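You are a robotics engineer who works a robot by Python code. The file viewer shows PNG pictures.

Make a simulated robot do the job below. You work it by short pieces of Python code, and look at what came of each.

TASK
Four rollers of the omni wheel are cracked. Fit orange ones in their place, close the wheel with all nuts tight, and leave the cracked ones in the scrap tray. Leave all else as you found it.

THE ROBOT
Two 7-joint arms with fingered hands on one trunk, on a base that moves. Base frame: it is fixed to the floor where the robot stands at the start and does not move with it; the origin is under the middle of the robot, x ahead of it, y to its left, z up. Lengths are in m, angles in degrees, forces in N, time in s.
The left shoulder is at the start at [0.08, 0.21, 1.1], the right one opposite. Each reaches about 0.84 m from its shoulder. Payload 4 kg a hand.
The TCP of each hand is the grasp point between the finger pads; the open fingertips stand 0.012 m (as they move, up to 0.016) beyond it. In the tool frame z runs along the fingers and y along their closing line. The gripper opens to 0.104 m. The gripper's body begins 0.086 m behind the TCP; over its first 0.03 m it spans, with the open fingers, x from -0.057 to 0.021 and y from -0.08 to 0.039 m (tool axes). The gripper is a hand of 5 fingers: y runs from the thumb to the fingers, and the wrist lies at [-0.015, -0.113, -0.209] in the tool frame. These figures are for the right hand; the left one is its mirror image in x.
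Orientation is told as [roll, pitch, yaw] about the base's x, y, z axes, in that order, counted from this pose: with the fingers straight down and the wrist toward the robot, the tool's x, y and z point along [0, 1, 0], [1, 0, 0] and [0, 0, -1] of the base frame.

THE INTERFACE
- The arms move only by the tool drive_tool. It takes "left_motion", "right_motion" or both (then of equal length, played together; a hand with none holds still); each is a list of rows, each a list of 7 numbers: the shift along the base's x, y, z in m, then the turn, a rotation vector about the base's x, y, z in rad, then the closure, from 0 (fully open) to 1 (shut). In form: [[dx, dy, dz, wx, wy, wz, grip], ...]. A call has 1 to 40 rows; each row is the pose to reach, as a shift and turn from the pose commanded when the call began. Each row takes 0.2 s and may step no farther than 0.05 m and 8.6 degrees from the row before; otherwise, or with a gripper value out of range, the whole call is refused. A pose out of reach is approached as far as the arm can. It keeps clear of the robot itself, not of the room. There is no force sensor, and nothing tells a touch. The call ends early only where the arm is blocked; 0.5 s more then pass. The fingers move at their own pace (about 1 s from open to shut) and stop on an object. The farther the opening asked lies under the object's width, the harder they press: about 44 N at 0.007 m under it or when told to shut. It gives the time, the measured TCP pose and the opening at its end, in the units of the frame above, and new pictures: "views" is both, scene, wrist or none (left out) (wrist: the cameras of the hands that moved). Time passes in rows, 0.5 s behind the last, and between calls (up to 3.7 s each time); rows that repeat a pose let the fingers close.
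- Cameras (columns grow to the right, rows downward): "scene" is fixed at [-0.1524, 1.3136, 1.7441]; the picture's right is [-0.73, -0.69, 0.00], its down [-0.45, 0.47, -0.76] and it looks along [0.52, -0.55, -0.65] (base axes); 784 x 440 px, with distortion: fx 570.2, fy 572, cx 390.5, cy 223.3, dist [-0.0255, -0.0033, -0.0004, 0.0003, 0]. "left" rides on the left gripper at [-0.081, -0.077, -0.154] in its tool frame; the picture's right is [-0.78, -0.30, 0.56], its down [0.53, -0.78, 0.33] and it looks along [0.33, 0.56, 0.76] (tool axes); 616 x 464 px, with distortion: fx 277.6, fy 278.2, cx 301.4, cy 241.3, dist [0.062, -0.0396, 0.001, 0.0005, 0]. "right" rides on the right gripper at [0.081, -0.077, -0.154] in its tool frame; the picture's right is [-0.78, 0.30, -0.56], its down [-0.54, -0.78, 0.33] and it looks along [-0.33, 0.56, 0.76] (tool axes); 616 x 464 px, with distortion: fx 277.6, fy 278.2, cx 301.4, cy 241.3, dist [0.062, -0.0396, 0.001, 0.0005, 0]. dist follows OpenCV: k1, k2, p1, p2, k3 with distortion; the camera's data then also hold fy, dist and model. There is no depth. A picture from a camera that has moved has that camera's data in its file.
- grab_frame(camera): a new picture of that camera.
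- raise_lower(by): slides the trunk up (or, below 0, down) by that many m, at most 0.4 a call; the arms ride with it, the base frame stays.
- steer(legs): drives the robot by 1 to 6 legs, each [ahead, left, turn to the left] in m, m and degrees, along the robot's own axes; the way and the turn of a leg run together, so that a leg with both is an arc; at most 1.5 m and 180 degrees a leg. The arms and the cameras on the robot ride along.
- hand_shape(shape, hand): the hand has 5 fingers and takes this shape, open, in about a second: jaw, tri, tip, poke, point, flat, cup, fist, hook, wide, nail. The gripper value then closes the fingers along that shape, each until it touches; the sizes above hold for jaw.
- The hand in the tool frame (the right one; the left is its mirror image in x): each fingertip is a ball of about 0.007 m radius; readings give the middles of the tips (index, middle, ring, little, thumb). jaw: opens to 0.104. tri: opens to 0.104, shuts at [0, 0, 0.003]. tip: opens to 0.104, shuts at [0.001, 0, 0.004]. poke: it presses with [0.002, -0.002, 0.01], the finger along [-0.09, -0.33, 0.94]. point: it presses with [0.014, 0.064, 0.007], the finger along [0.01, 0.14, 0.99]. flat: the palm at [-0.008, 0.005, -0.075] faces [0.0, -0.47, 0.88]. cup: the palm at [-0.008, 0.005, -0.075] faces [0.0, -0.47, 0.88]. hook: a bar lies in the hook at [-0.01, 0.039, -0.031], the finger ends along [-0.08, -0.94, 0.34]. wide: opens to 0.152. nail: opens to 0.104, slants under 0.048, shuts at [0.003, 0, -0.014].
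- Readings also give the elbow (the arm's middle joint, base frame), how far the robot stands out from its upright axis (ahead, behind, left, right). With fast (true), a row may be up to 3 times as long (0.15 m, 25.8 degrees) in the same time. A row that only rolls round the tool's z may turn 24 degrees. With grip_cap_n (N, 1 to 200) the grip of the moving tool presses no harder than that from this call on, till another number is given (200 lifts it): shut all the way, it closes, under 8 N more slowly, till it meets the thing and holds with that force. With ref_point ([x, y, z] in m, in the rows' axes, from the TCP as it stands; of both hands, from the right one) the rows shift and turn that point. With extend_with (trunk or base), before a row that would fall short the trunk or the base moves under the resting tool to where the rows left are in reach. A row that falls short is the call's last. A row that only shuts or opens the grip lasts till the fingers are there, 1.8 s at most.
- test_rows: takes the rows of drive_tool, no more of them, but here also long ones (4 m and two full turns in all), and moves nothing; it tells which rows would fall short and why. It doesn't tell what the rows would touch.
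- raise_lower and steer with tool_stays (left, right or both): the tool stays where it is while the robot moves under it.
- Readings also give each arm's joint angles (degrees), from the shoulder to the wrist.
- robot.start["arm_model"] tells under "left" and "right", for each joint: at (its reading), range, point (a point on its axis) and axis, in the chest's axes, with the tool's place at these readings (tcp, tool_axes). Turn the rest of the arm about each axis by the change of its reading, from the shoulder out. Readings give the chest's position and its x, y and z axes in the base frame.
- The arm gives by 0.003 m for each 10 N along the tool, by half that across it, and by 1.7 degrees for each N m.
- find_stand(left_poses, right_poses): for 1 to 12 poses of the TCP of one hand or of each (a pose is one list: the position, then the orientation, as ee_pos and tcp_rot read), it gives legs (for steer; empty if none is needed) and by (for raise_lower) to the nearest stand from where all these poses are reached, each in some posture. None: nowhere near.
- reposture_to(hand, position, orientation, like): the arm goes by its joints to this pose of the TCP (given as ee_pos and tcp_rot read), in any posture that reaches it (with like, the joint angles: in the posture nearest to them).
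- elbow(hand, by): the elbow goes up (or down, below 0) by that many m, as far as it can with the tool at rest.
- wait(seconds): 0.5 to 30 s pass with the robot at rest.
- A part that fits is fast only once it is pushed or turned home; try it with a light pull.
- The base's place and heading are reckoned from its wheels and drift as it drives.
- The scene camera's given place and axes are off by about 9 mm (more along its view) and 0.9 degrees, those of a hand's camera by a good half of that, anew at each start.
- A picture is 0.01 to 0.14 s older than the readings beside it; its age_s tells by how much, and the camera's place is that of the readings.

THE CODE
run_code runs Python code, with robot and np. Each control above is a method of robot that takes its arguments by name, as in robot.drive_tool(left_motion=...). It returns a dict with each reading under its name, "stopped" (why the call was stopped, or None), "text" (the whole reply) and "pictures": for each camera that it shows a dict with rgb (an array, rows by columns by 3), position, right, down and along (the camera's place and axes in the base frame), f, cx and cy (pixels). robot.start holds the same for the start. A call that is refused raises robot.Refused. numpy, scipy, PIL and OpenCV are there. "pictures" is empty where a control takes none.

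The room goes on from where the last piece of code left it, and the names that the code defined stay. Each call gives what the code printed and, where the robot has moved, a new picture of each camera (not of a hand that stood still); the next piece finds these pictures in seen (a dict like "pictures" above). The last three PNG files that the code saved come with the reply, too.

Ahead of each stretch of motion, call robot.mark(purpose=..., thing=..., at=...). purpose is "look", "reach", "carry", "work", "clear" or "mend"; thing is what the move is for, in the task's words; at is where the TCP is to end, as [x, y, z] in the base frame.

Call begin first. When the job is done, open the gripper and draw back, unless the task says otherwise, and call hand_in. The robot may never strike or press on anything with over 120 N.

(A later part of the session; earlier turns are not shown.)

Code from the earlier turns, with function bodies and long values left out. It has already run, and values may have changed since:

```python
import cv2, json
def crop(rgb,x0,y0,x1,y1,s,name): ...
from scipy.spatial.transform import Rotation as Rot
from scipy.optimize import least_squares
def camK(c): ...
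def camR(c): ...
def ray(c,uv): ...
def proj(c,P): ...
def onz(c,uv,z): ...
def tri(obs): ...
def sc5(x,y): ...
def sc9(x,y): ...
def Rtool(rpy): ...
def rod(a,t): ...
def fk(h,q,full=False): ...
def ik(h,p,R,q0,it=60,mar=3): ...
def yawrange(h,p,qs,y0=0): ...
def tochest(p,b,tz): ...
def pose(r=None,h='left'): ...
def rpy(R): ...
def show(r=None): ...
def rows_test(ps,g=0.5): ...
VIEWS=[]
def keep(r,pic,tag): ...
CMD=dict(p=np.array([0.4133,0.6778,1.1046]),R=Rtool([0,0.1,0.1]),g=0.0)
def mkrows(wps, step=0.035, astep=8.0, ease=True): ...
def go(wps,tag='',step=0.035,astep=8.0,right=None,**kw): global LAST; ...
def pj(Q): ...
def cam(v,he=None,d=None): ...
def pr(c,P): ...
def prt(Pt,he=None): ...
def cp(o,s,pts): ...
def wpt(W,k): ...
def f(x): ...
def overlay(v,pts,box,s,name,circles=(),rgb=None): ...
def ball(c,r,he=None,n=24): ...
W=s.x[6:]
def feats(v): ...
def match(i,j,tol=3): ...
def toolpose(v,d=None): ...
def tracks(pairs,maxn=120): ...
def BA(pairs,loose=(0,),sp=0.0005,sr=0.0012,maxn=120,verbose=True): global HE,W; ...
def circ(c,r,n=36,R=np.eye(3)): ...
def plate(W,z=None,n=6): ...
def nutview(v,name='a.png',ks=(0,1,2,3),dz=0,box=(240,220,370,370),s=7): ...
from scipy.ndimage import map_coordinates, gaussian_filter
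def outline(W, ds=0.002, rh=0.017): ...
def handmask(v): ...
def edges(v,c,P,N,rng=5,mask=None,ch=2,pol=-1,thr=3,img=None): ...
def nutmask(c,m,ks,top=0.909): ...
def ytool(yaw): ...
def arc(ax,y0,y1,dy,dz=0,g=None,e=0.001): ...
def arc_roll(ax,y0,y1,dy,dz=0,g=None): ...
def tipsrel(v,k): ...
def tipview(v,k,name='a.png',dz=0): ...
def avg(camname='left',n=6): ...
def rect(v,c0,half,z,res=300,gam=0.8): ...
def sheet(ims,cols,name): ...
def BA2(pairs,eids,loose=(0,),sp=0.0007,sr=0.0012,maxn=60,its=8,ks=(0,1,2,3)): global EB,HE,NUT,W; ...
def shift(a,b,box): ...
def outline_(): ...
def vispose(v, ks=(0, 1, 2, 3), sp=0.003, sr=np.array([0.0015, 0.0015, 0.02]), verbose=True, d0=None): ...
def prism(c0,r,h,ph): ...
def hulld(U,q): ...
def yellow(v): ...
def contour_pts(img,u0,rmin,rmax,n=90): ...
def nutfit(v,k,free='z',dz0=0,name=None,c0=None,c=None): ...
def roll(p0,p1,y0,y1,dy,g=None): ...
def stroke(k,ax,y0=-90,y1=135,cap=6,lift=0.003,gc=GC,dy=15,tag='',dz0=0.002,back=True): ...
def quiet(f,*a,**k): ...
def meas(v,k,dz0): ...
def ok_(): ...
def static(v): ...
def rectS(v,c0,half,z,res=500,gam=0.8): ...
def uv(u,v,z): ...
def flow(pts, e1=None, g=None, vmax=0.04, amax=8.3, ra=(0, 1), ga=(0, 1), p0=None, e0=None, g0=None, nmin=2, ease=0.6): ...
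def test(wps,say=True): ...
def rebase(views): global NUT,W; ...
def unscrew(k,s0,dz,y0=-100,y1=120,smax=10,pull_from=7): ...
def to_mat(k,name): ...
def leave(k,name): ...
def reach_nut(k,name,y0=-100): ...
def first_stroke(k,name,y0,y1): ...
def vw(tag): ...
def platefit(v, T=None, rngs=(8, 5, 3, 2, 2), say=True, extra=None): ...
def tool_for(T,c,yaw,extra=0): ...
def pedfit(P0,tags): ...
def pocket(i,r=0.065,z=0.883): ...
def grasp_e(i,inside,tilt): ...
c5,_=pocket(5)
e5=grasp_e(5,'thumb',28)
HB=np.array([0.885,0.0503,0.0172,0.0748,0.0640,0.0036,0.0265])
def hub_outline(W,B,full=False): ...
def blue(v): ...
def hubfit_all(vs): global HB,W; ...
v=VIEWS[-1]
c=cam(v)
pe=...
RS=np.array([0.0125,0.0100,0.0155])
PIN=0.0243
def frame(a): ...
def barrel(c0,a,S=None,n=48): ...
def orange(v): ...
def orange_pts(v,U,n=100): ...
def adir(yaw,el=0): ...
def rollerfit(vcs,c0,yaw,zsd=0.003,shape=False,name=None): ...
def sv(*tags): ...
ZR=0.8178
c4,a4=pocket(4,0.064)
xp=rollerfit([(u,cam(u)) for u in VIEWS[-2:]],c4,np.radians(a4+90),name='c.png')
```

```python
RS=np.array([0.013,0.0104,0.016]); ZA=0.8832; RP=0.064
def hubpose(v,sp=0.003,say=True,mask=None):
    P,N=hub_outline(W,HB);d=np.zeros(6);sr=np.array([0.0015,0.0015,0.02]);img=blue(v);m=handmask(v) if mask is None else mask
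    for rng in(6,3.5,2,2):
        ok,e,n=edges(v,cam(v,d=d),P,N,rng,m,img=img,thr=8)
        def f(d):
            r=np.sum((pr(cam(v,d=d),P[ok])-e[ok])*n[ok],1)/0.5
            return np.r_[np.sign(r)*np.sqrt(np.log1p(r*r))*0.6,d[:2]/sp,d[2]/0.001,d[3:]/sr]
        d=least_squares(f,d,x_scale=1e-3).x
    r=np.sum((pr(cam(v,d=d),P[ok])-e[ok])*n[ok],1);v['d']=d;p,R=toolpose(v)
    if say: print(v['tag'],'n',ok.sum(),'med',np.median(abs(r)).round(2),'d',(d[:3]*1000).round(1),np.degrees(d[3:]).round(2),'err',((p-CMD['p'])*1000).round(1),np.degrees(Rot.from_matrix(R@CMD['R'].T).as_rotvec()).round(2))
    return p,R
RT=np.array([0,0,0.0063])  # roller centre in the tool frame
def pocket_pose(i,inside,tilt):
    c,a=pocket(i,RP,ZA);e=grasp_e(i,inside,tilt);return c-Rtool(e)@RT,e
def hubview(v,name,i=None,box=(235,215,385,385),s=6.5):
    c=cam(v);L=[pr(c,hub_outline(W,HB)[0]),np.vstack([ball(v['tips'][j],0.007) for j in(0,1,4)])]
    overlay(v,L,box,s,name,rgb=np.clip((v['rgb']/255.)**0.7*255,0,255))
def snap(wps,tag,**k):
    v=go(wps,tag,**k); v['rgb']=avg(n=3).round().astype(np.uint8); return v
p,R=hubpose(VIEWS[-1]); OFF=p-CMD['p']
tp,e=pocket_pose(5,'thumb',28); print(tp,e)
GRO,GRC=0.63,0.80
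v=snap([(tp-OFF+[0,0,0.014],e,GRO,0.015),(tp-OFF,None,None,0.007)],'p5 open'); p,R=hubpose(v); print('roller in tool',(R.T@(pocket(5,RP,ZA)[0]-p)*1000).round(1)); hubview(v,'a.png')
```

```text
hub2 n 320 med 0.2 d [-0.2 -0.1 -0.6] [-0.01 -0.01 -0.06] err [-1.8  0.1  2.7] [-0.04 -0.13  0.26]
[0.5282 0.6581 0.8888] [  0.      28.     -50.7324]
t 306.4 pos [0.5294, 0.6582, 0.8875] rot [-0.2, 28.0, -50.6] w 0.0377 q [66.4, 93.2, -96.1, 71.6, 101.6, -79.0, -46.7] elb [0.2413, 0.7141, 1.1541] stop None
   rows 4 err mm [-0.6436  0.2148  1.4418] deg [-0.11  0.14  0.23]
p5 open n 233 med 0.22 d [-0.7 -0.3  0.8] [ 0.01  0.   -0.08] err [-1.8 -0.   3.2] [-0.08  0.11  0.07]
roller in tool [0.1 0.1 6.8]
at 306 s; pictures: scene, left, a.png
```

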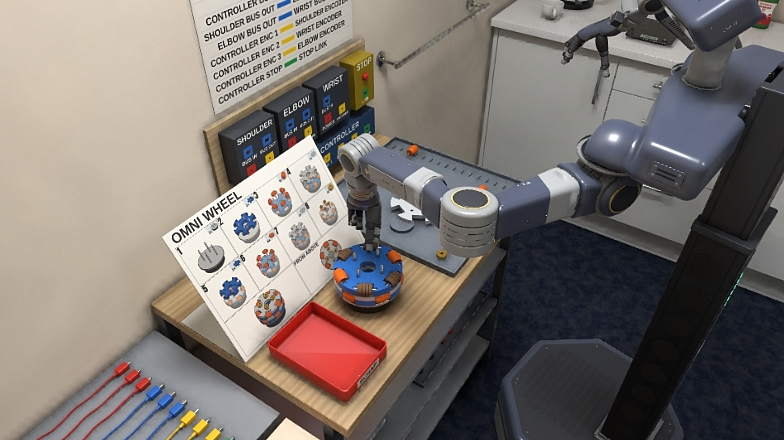

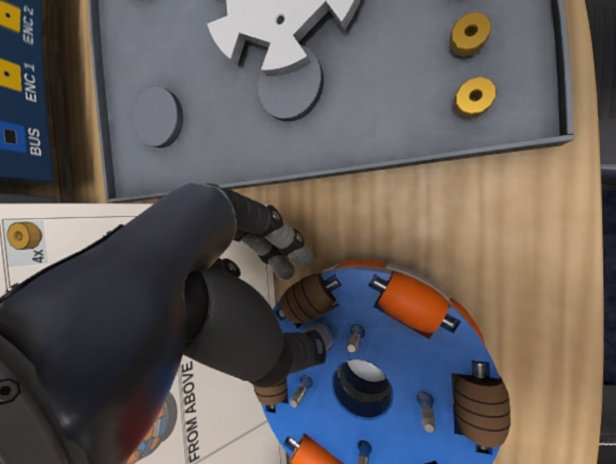

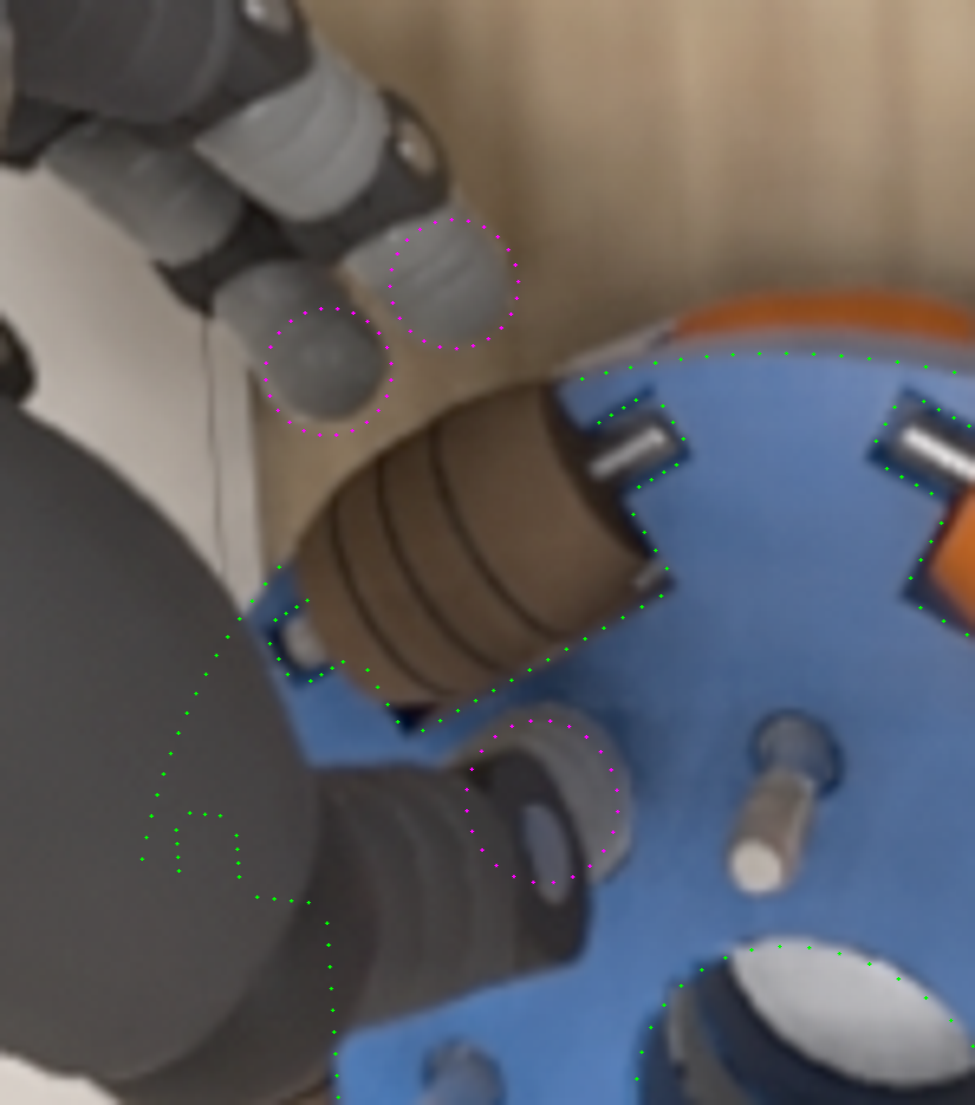

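```python
v=snap([(CMD['p']+CMD['R']@[0,0,0.001],None,None),(None,None,GRC)],'p5 closed',grip_cap_n=6); hubpose(v); print((v['tips'][[0,1,4]]*1000).round(1).tolist()); hubview(v,'a.png')
robot.mark(purpose='carry',thing='first cracked roller to the scrap tray',at=[0.45,0.87,0.825])
v=snap([(CMD['p']+[0,0,0.006],None,None,0.003),(CMD['p']+[0,0,0.022],None,None,0.008)],'p5 lifted'); hubpose(v); hubview(v,'b.png')
tc=[(312,301),(386,344),(346,392),(267,344)]
u=vw('n2 s5'); print(tri([(static(u),(459,50)),(static(vw('n1 s7')),(409,100))]))
sheet([rectS(vw(t),[0.43,0.87],0.15,0.832) for t in('n2 s5','n1 s7','n3 s7','n0 s7')],2,'c.png')
```

```text
t 307.9 pos [0.5275, 0.6595, 0.8869] rot [-0.1, 28.1, -50.6] w 0.0238 q [66.5, 93.1, -96.1, 71.7, 101.5, -78.9, -46.7] elb [0.2388, 0.7144, 1.1533] stop None
   rows 2 err mm [-2.2464  1.1514  1.7247] deg [0.02 0.13 0.18]
p5 closed n 226 med 0.23 d [ 0.1 -1.   0.6] [ 0.01 -0.01  0.03] err [-1.8 -0.   2.5] [-0.03  0.12  0.17]
[[-9.8, 17.1, 3.7], [8.7, 16.9, 4.3], [0.2, -17.8, 2.3]]
t 309.9 pos [0.5296, 0.6583, 0.9093] rot [-0.1, 28.1, -50.6] w 0.022 q [66.4, 96.6, -95.2, 71.4, 104.5, -80.9, -46.8] elb [0.241, 0.7103, 1.1657] stop None
   rows 4 err mm [-0.1464 -0.0486  2.1247] deg [0.02 0.13 0.18]
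p5 lifted n 274 med 0.18 d [-0.6  0.1  0.3] [-0.02 -0.    0.01] err [-1.   0.   2.9] [-0.02  0.11  0.2 ]
(array([0.5173, 0.9551, 0.8429]), [0.0016, 0.0016])
at 310 s; pictures: scene, left, a.png, b.png, c.png
```

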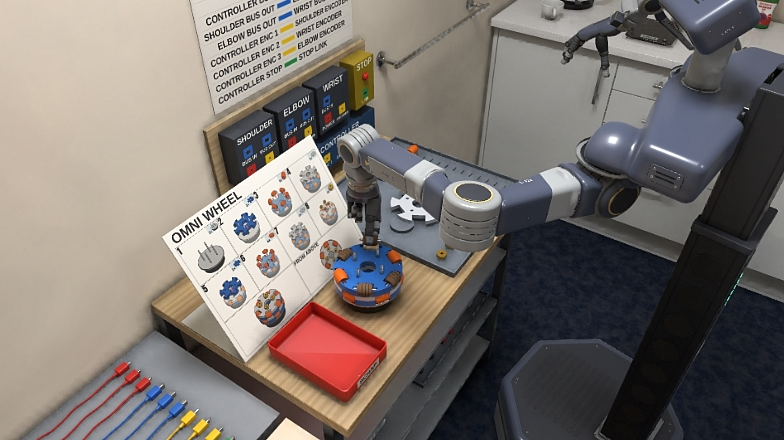

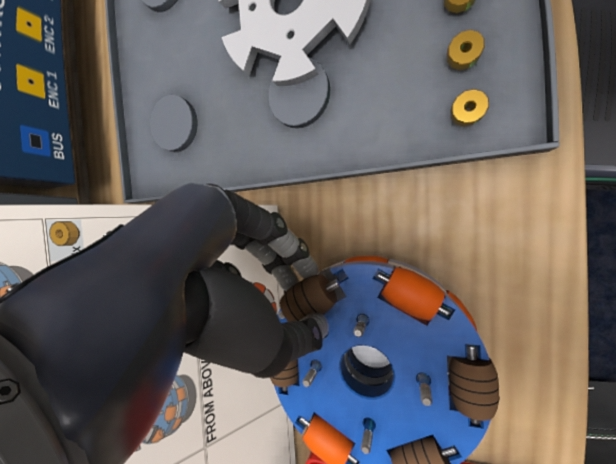

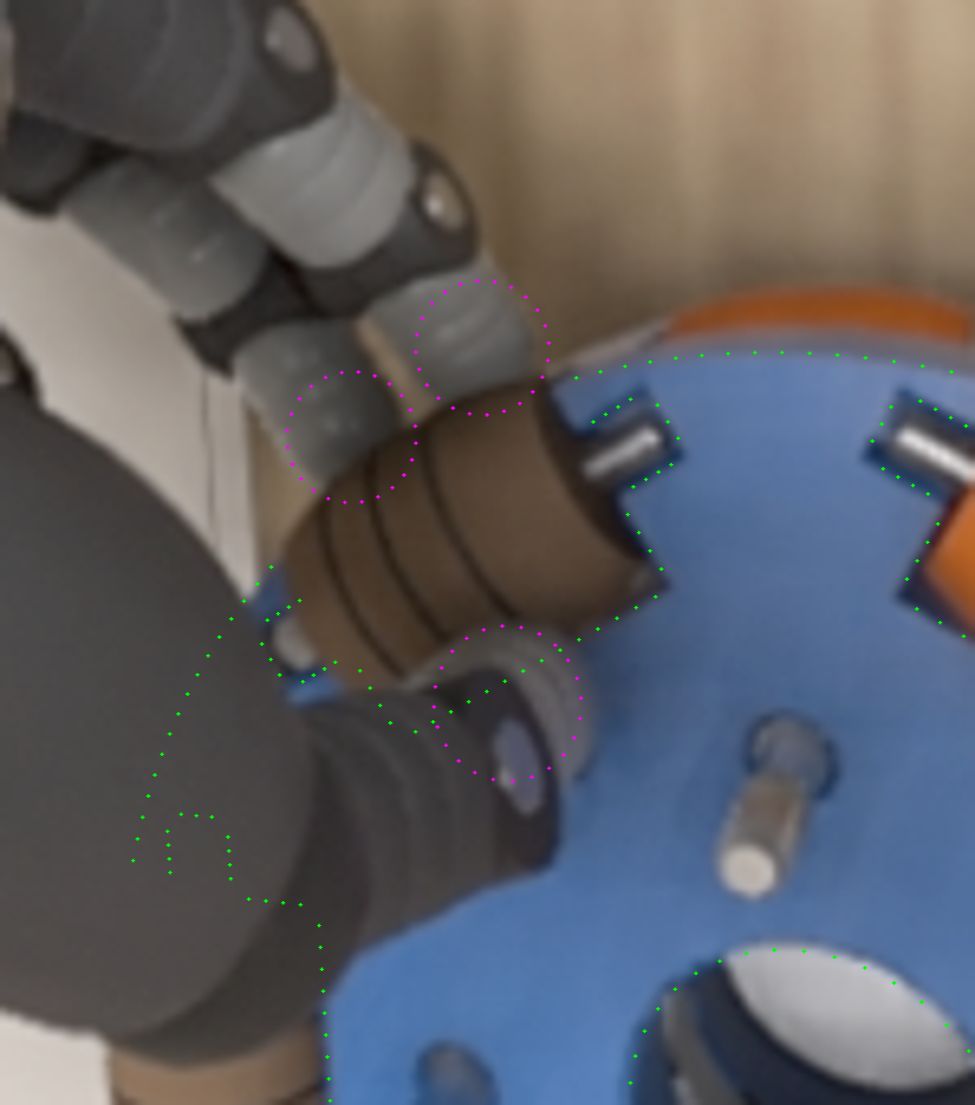

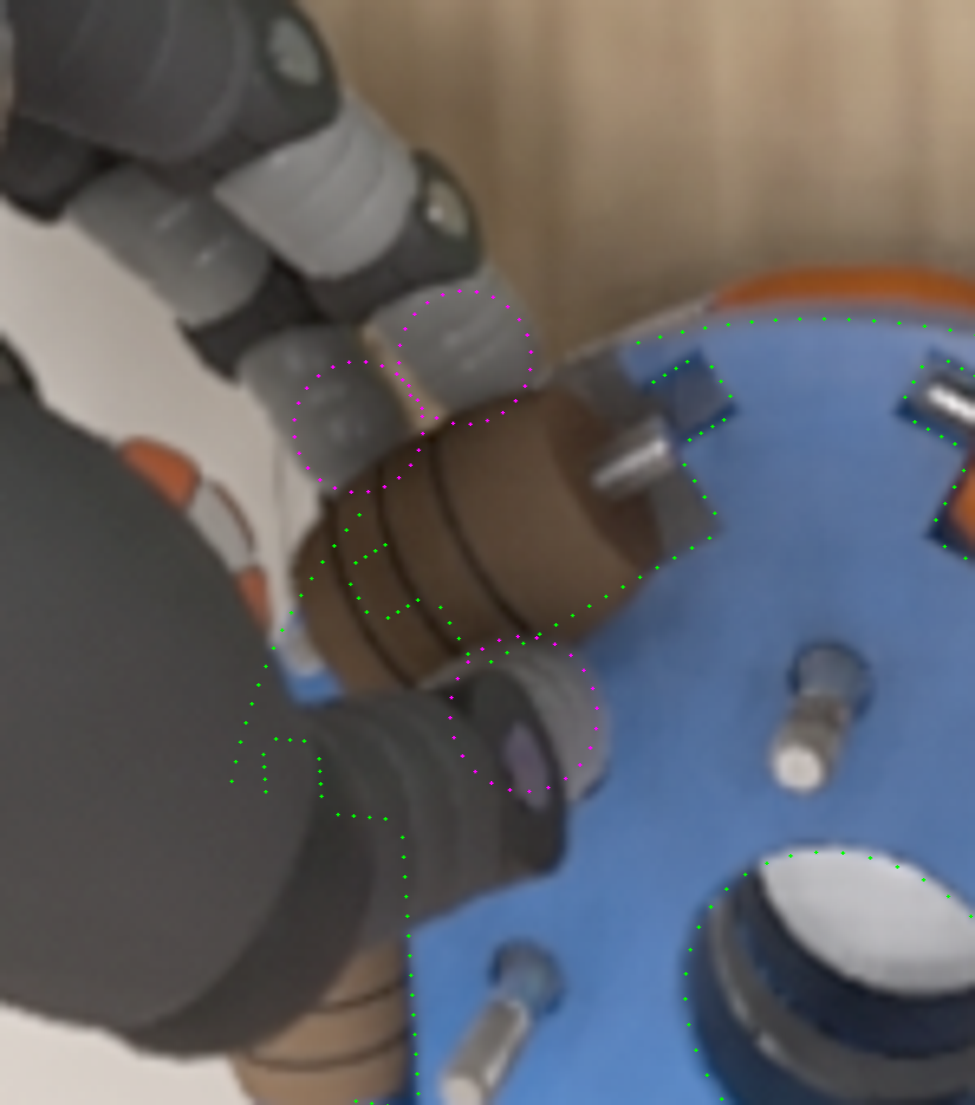

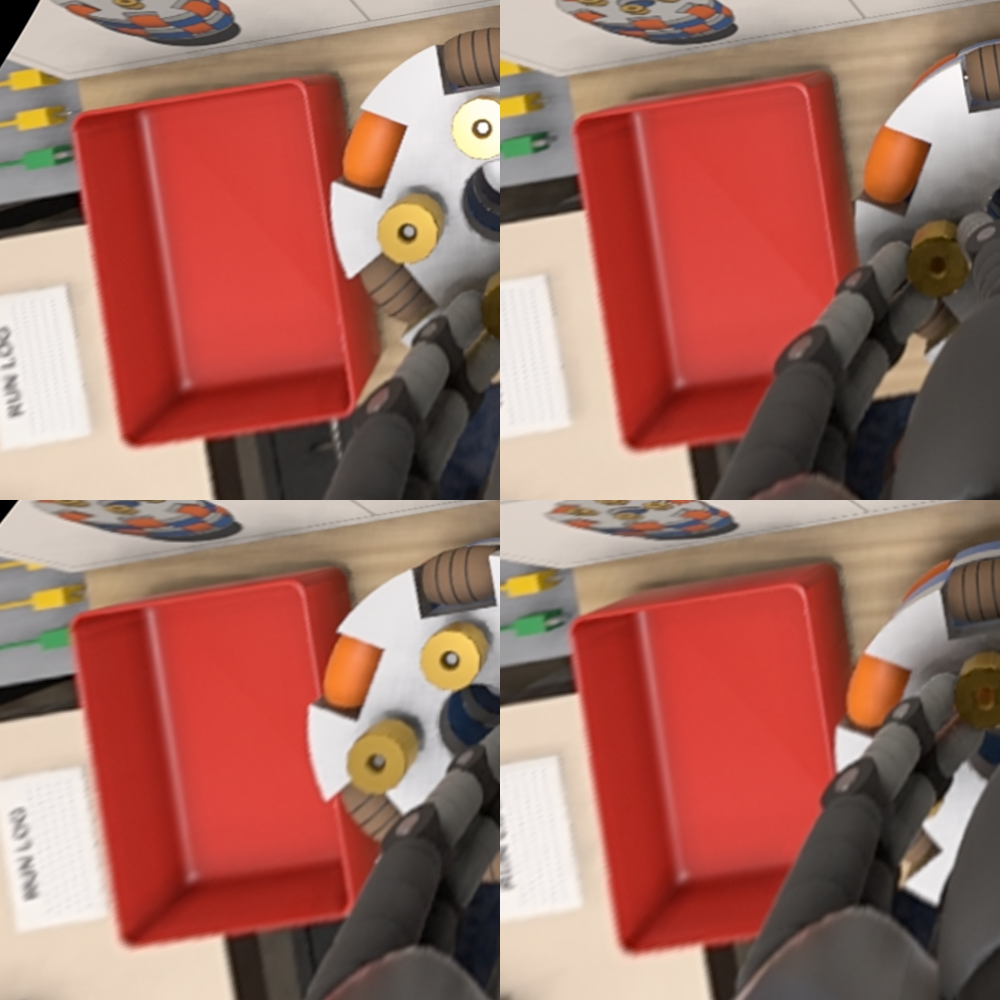

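```python
ZT=0.802+0.013+0.0015
def to_tray(u_,v_,yaw,name,tag):
    q=uv(u_,v_,ZT)-Rtool([0,0,yaw])@RT-np.array([-0.001,0,0.002]); p=CMD['p']
    robot.mark(purpose='carry',thing=name+' to the scrap tray',at=[float(x) for x in q])
    a=p*0.85+q*0.15;a[2]=0.945;b=p*0.3+q*0.7;b[2]=0.935
    wps=flow([a,b,q+[0,0,0.05],q+[0,0,0.008]],[0,0,yaw],ra=(0,0.8),vmax=0.036)+[(q,None,None,0.004)]
    if test(wps):
        v=snap(wps,tag+' tray'); return v
v=to_tray(0.625,0.815,-30,'first cracked roller','p5')
crop(v['rgb'],200,180,420,400,4.5,'a.png')
```

```text
17 rows: left hand would fall short: row 13, 14, 15, 16, 17 (row 13: joint 4 at its end (1 is at the shoulder); short by 0.009 m and 0.0 degrees; the last pose is in reach with the trunk moved by -0.1 m; with extend_with the robot looks for a place from which the rows are in reach)
Traceback (most recent call last):
  File "code74", line 11, in <module>
    crop(v['rgb'],200,180,420,400,4.5,'a.png')
         ~^^^^^^^
TypeError: 'NoneType' object is not subscriptable
at 310 s; pictures: scene
```

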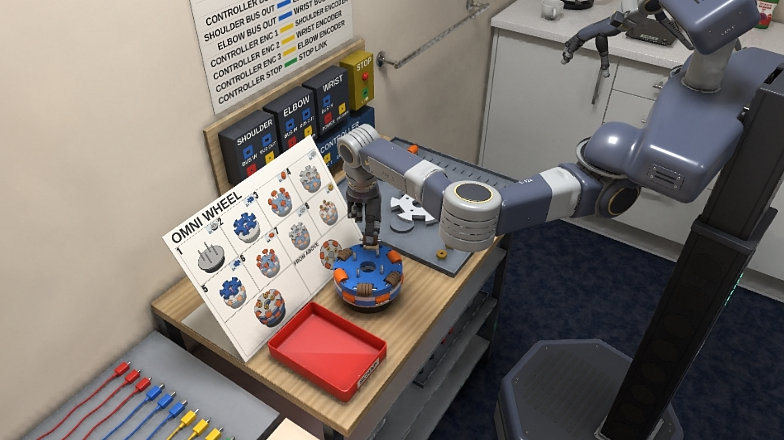

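```python
v=to_tray(0.535,0.812,-25,'first cracked roller','p5')
if v: crop(v['rgb'],200,180,420,400,4.5,'a.png')
```

```text
18 rows: every row is in reach
t 314.0 pos [0.3865, 0.8922, 0.8242] rot [0.2, 0.0, -24.8] w 0.0209 q [94.0, 77.4, -84.7, 39.5, 114.9, -78.5, -85.5] elb [0.0994, 0.7189, 1.0652] stop None
   rows 18 err mm [-0.3698 -0.3657  3.4   ] deg [ 0.18 -0.08  0.2 ]
at 314 s; pictures: scene, left, a.png
```

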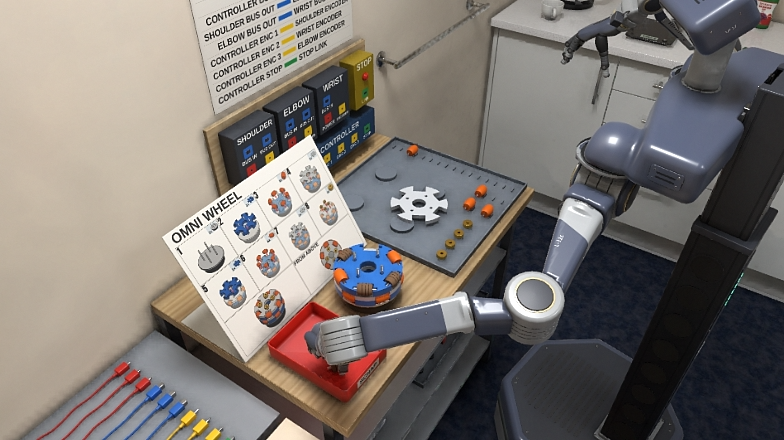

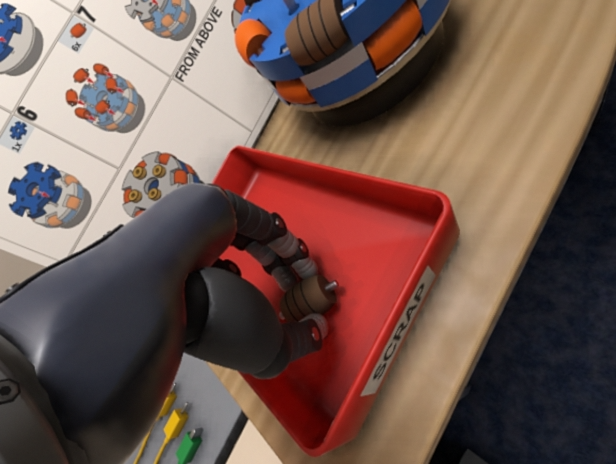

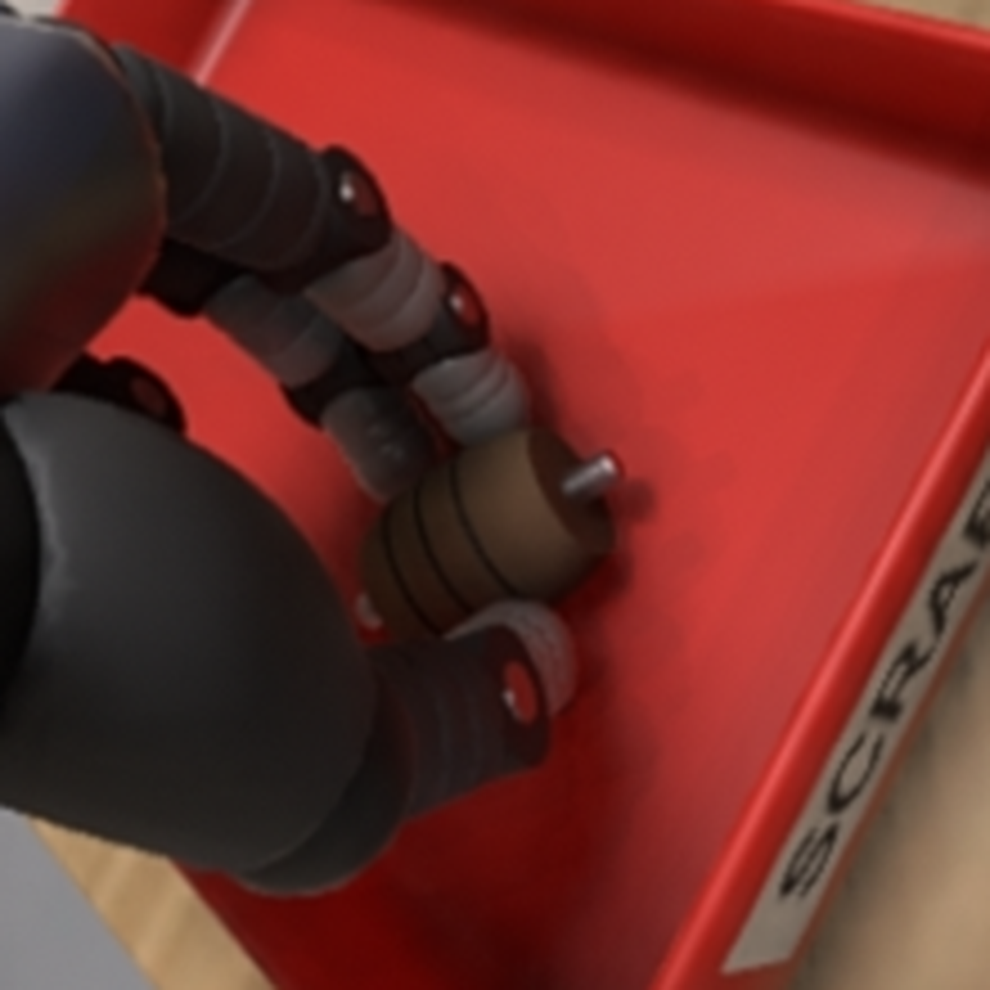

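```python
RT=np.array([0,0,0.0058])
def to_pocket(i,inside,tilt,name,via=None,g=GRO,h=0.016):
    tp,e=pocket_pose(i,inside,tilt); p=CMD['p']
    robot.mark(purpose='reach',thing=name,at=[float(x) for x in tp])
    a=p*0.93+tp*0.07;a[2]=0.885;b=p*0.4+tp*0.6;b[2]=0.945
    wps=flow([a,b,tp-OFF+[0,0,0.045],tp-OFF+[0,0,h]],e,g=g,ra=(0.15,0.9),vmax=0.036)
    if test(wps+[(tp-OFF,None,None)]):
        v=snap(wps,'p%d over'%i); p,R=hubpose(v); hubview(v,'a.png'); return tp,e,p-CMD['p']
def let_go(name):
    robot.mark(purpose='clear',thing=name,at=[float(x) for x in CMD['p']+[0,0,0.012]])
    return go([(None,None,GRO),(CMD['p']+[0,0,0.012],None,None)],'let go')
OFF=np.array([-0.0014,0.0,0.0026])
let_go('first cracked roller')
tp,e,o=to_pocket(2,'fingers',26,'second cracked roller')
```

```text
t 315.8 pos [0.386, 0.8915, 0.835] rot [-0.1, 0.0, -25.0] w 0.0375 q [94.5, 78.3, -84.1, 40.8, 114.8, -79.2, -84.2] elb [0.0962, 0.7227, 1.069] stop None
   rows 2 err mm [-0.8698 -1.0657  2.2   ] deg [-0.09  0.04 -0.  ]
12 rows: every row is in reach
t 318.5 pos [0.4437, 0.761, 0.9049] rot [-0.3, -26.2, -50.7] w 0.0375 q [91.7, 73.4, -75.3, 47.5, 131.0, -96.0, -93.7] elb [0.1104, 0.7148, 1.0396] stop None
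   rows 11 err mm [-1.3995 -0.4829  3.087 ] deg [-0.33  0.08 -0.1 ]
p2 over n 195 med 0.19 d [-0.2  0.9 -0.7] [ 0.    0.01 -0.06] err [-1.3  0.1  2.4] [-0.34  0.02 -0.09]
at 318 s; pictures: scene, left, a.png
```

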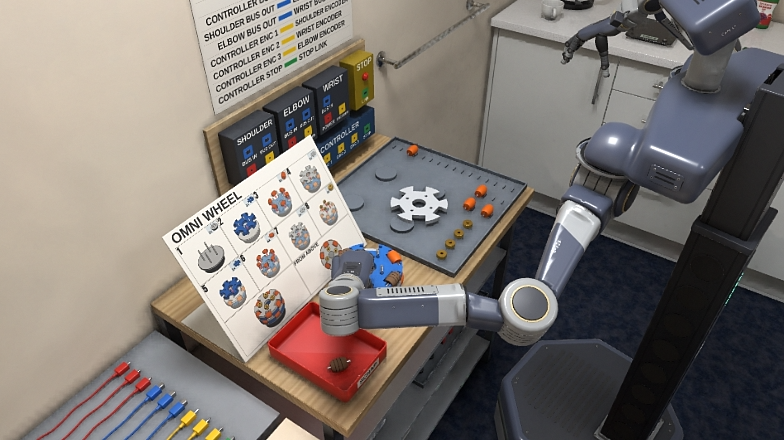

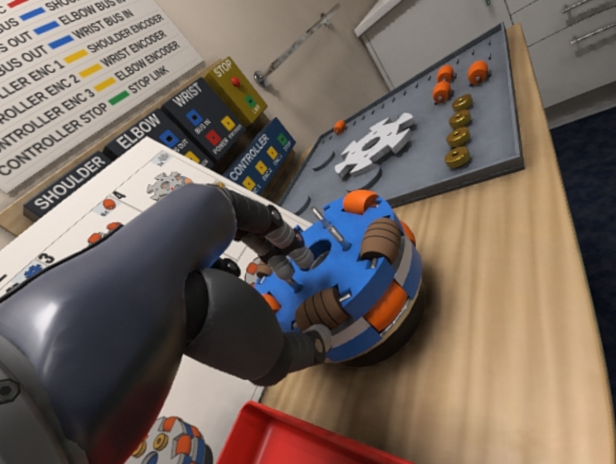

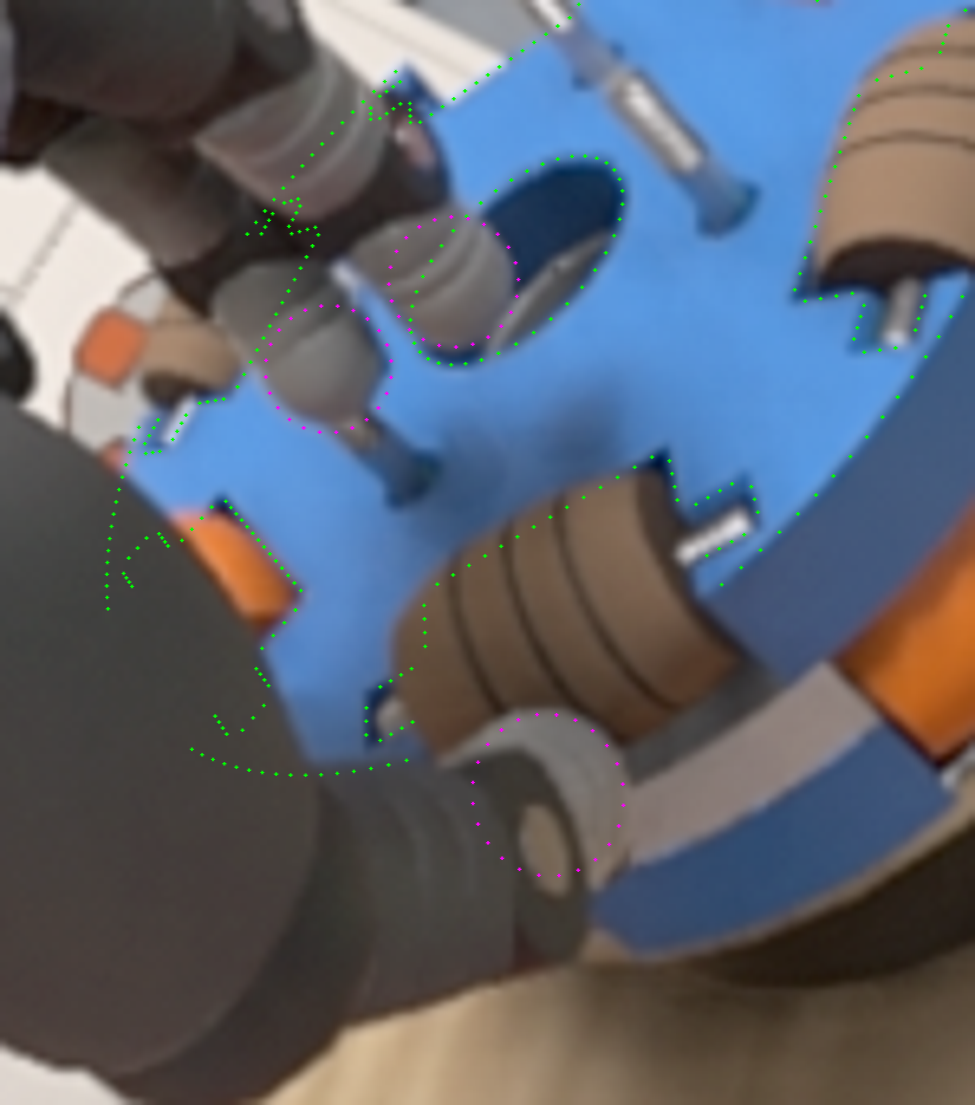

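```python
RT=np.array([0,0,0.0063])
def take(i,inside,tilt,o,name):
    tp,e=pocket_pose(i,inside,tilt)
    v=snap([(tp-o,e,None,0.006),(None,None,None),(None,None,GRC)],'p%d closed'%i,grip_cap_n=6); p,R=hubpose(v); print('roller in tool',(R.T@(pocket(i,RP,ZA)[0]-p)*1000).round(1),(v['tips'][[0,1,4]]*1000).round(1).tolist()); hubview(v,'a.png')
    if not 0.017<v['w']<0.028: return False
    robot.mark(purpose='carry',thing=name+' to the scrap tray',at=[0.43,0.87,0.822])
    v=snap([(CMD['p']+[0,0,0.006],None,None,0.003),(CMD['p']+[0,0,0.022],None,None,0.008)],'p%d lifted'%i); hubpose(v); hubview(v,'b.png'); return True
take(2,'fingers',30,o,'second cracked roller')
```

```text
t 320.9 pos [0.4444, 0.7613, 0.888] rot [-0.3, -29.8, -50.5] w 0.0217 q [90.6, 70.7, -74.2, 43.2, 131.7, -97.8, -97.3] elb [0.119, 0.7113, 1.0263] stop None
   rows 5 err mm [-0.2414 -0.5341  1.6971] deg [-0.01  0.33  0.08]
p2 closed n 178 med 0.19 d [-0.8  0.8 -0.6] [ 0.03  0.02 -0.18] err [-1.6  1.   1.9] [ 0.01  0.26 -0.11]
roller in tool [-0.4  1.   6.3] [[-9.2, 16.1, 3.6], [9.4, 18.4, 2.5], [-0.3, -18.0, 2.4]]
t 322.2 pos [0.4435, 0.7615, 0.9109] rot [-0.3, -29.8, -50.5] w 0.0213 q [91.2, 72.3, -72.8, 45.2, 132.0, -98.3, -94.3] elb [0.1148, 0.7149, 1.0309] stop None
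   rows 4 err mm [-1.1414 -0.3341  2.5971] deg [-0.01  0.33  0.08]
p2 lifted n 186 med 0.25 d [-0.8  0.6 -0.7] [ 0.    0.   -0.12] err [-1.3  0.4  1.7] [-0.05  0.25 -0.03]
at 322 s; pictures: scene, left, a.png, b.png
```

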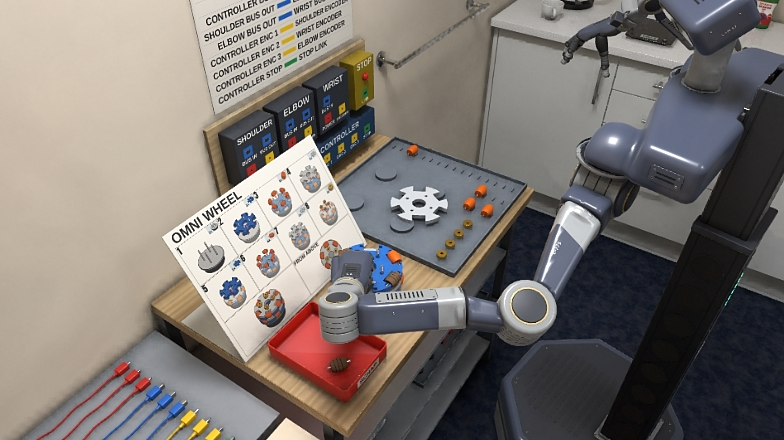

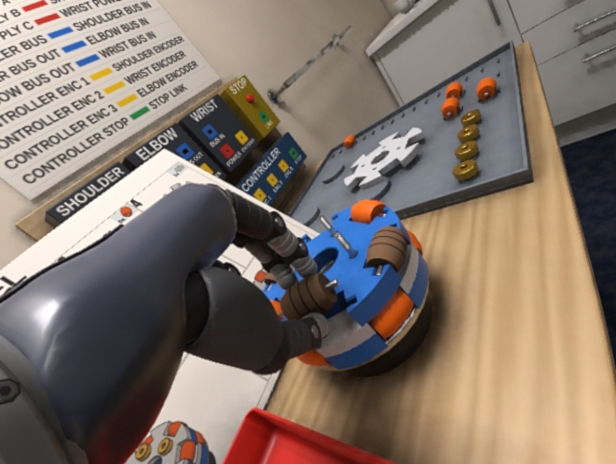

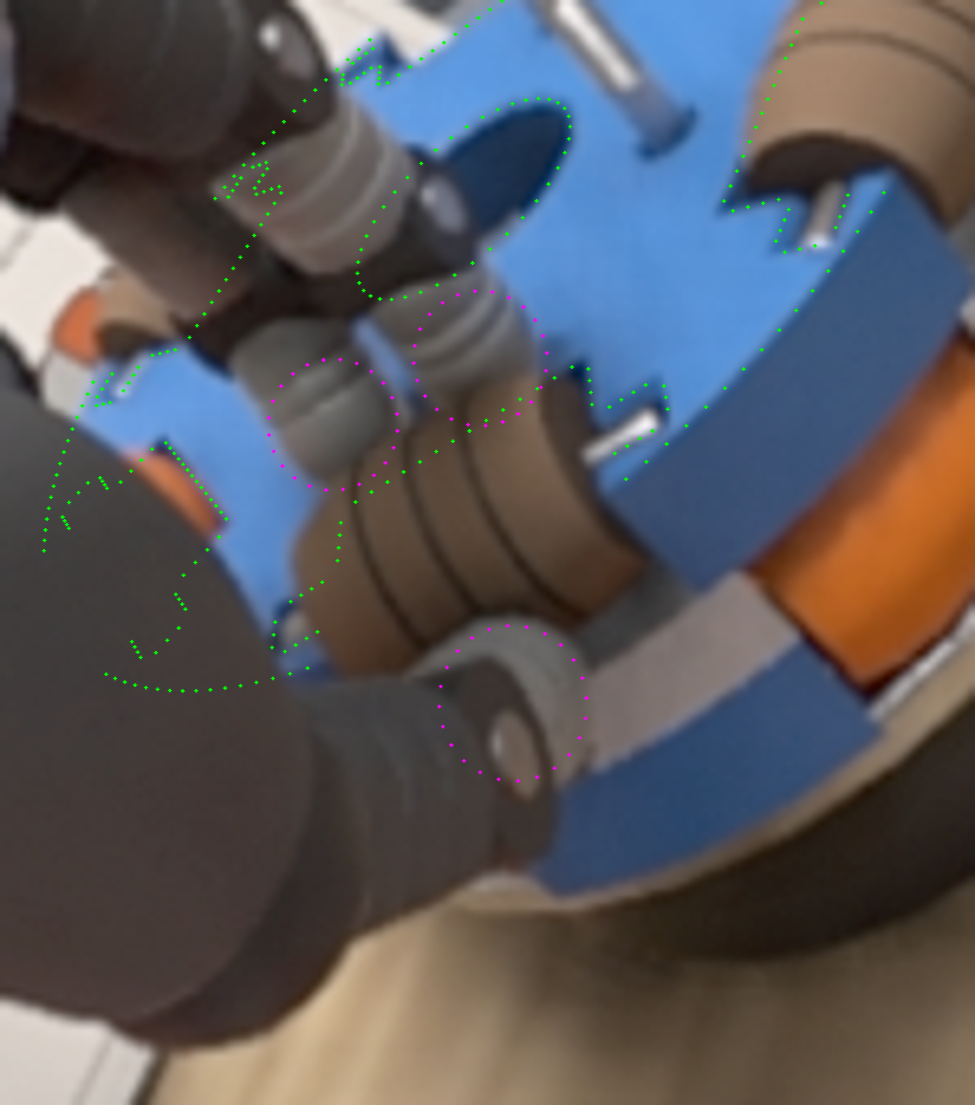

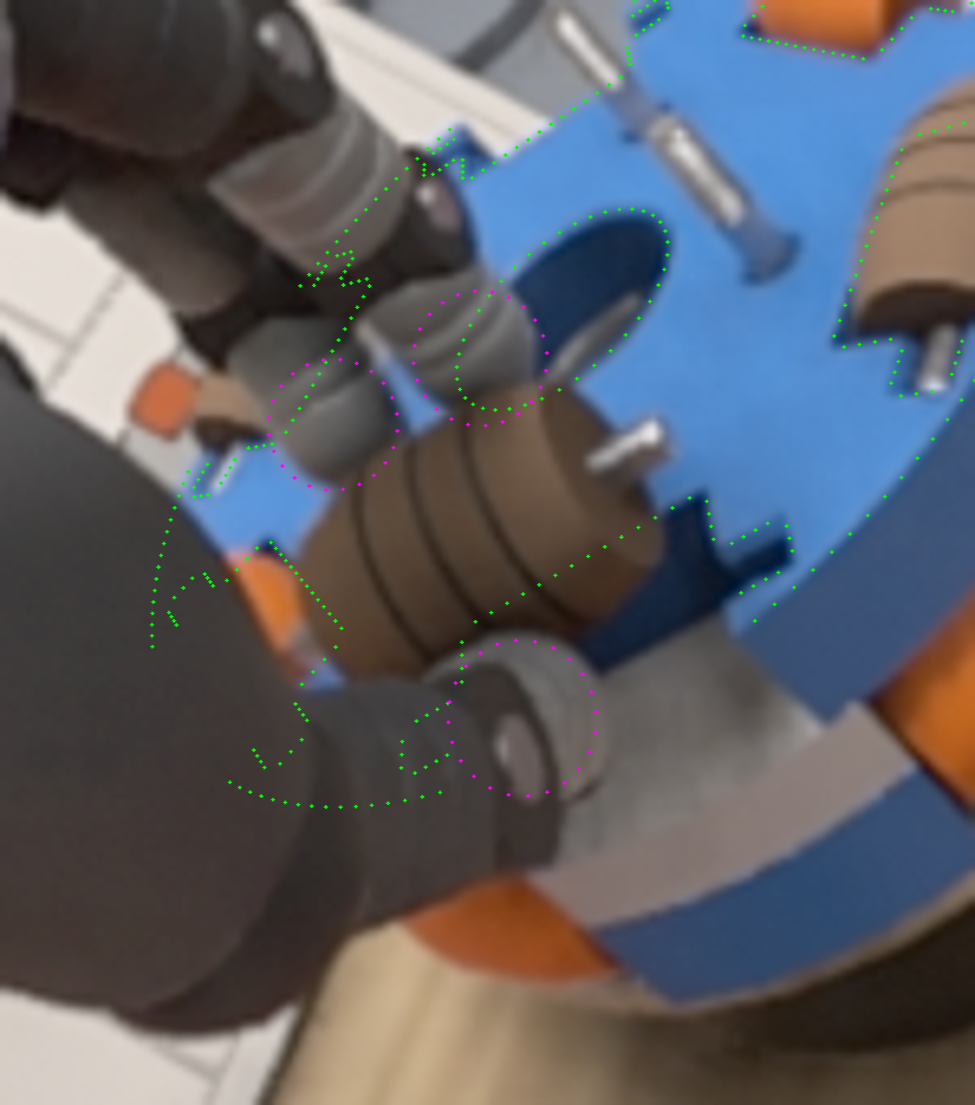

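```python
def to_tray(u_,v_,yaw,name,tag,ha=0.945,hb=0.935):
    q=uv(u_,v_,ZT)-Rtool([0,0,yaw])@RT-np.array([-0.001,0,0.002]); p=CMD['p']
    robot.mark(purpose='carry',thing=name+' to the scrap tray',at=[float(x) for x in q])
    a=p*0.75+q*0.25;a[2]=ha;b=p*0.2+q*0.8;b[2]=hb
    wps=flow([a,b,q+[0,0,0.045],q+[0,0,0.008]],[0,0,yaw],ra=(0,0.8),vmax=0.034)+[(q,None,None,0.004)]
    if test(wps):
        v=snap(wps,tag+' tray'); crop(v['rgb'],200,180,420,400,3.5,'b.png'); return v
v=to_tray(0.575,0.775,0,'second cracked roller','p2',0.918,0.895)
if v and ok_():
    let_go('second cracked roller')
    tp,e,o=to_pocket(3,'fingers',30,'third cracked roller',g=0.66,h=0.024)
```

```text
11 rows: every row is in reach
t 324.9 pos [0.4322, 0.8619, 0.8239] rot [-0.3, -0.2, 0.2] w 0.0218 q [100.7, 78.0, -92.4, 63.4, 106.7, -54.2, -46.4] elb [0.0626, 0.7158, 1.0702] stop None
   rows 11 err mm [-0.4871 -1.1737  3.1   ] deg [-0.3 -0.2  0.2]
t 326.6 pos [0.4313, 0.8616, 0.8357] rot [-0.2, -0.2, 0.2] w 0.0386 q [100.9, 79.2, -91.6, 64.1, 106.8, -55.3, -45.5] elb [0.0635, 0.7144, 1.0743] stop None
   rows 2 err mm [-1.3871 -1.4737  2.9   ] deg [-0.2 -0.2  0.2]
12 rows: every row is in reach
t 329.7 pos [0.4198, 0.6975, 0.9125] rot [-0.4, -30.0, 9.8] w 0.0363 q [105.4, 13.9, -36.4, 117.5, 59.7, -79.4, -39.8] elb [0.1145, 0.4796, 0.8356] stop None
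   rows 11 err mm [-1.1437 -1.6515  2.444 ] deg [-0.34 -0.06  0.33]
p3 over n 208 med 0.21 d [-1.   0.5 -0.2] [-0.03  0.05 -0.03] err [-1.7 -1.6  2.5] [-0.36  0.    0.32]
at 330 s; pictures: scene, left, b.png, a.png
```

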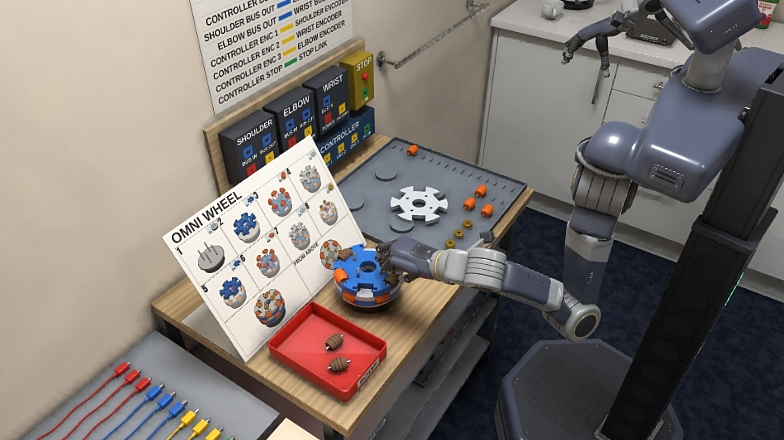

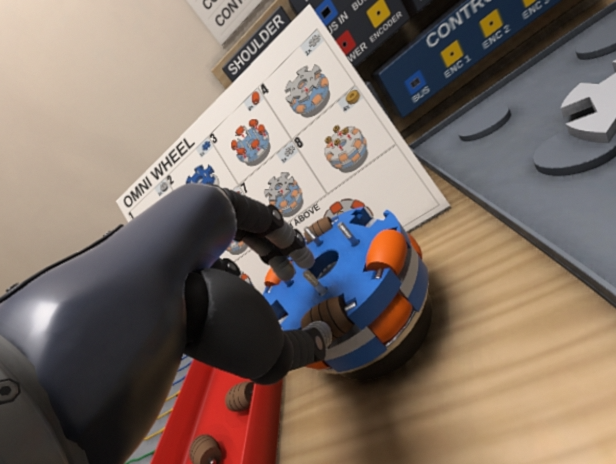

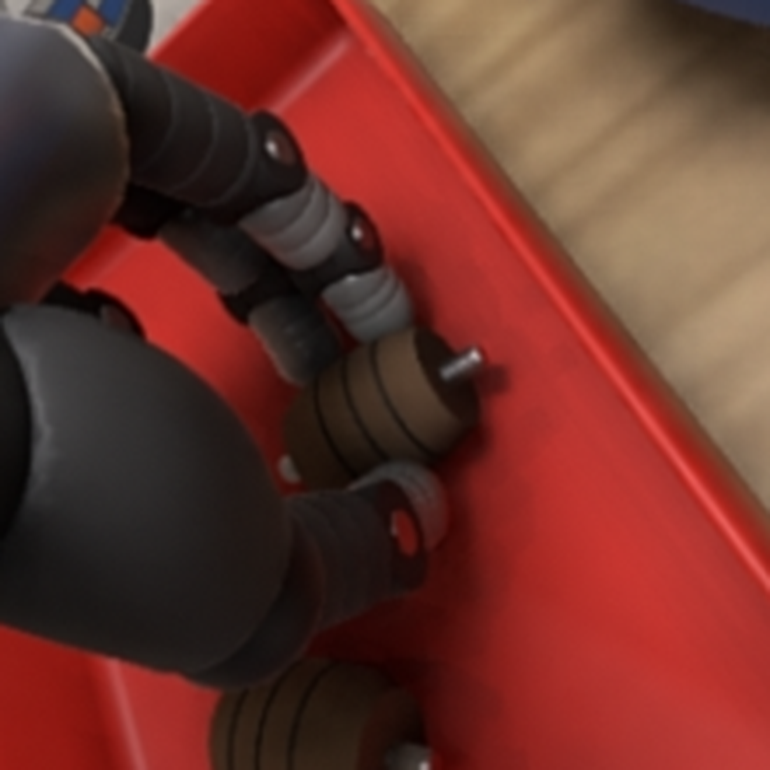

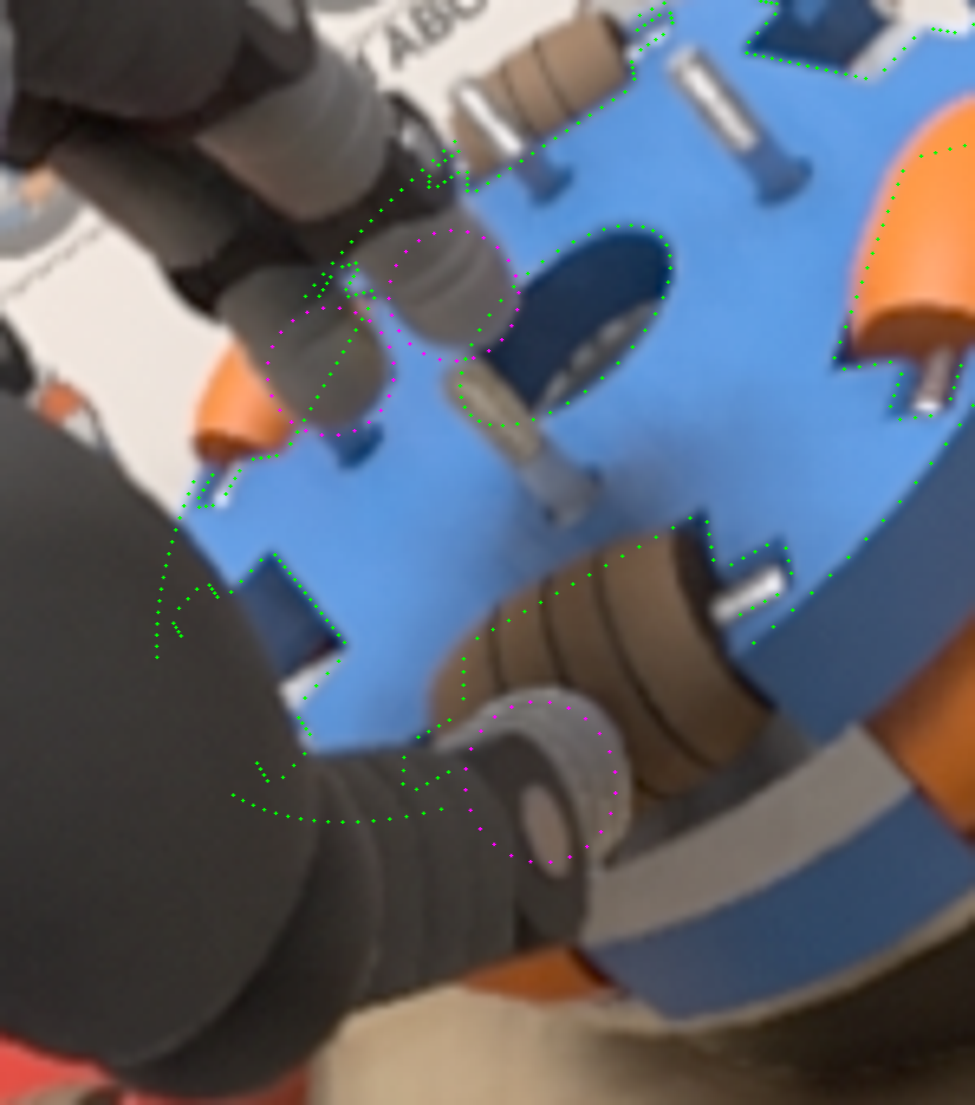

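```python
o=np.array([-0.0013,-0.0015,0.0023])
take(3,'fingers',30,o,'third cracked roller')
```

```text
t 332.9 pos [0.4193, 0.7005, 0.8887] rot [-0.4, -30.1, 9.7] w 0.0245 q [99.2, 9.5, -28.5, 115.3, 58.7, -79.5, -46.0] elb [0.127, 0.462, 0.8312] stop None
   rows 6 err mm [-1.5437 -0.1515  2.344 ] deg [-0.33 -0.16  0.23]
p3 closed n 197 med 0.28 d [-0.9 -0.9 -0.5] [-0.04  0.09 -0.11] err [-2.3 -1.3  2.7] [-0.37 -0.05  0.17]
roller in tool [-0.4  0.7  7.1] [[-8.0, 18.1, 2.9], [9.1, 18.1, 2.7], [0.2, -18.3, 2.0]]
t 334.2 pos [0.4205, 0.6987, 0.9102] rot [-0.4, -30.1, 9.7] w 0.0209 q [91.1, 12.4, -20.3, 117.0, 57.9, -82.4, -42.0] elb [0.1307, 0.4763, 0.8347] stop None
   rows 4 err mm [-0.3437 -1.9515  1.844 ] deg [-0.33 -0.16  0.23]
p3 lifted n 198 med 0.24 d [-0.7  0.2  0.1] [-0.03  0.06 -0.01] err [-1.  -1.2  2. ] [-0.3  -0.02  0.19]
at 334 s; pictures: scene, left, a.png, b.png
```

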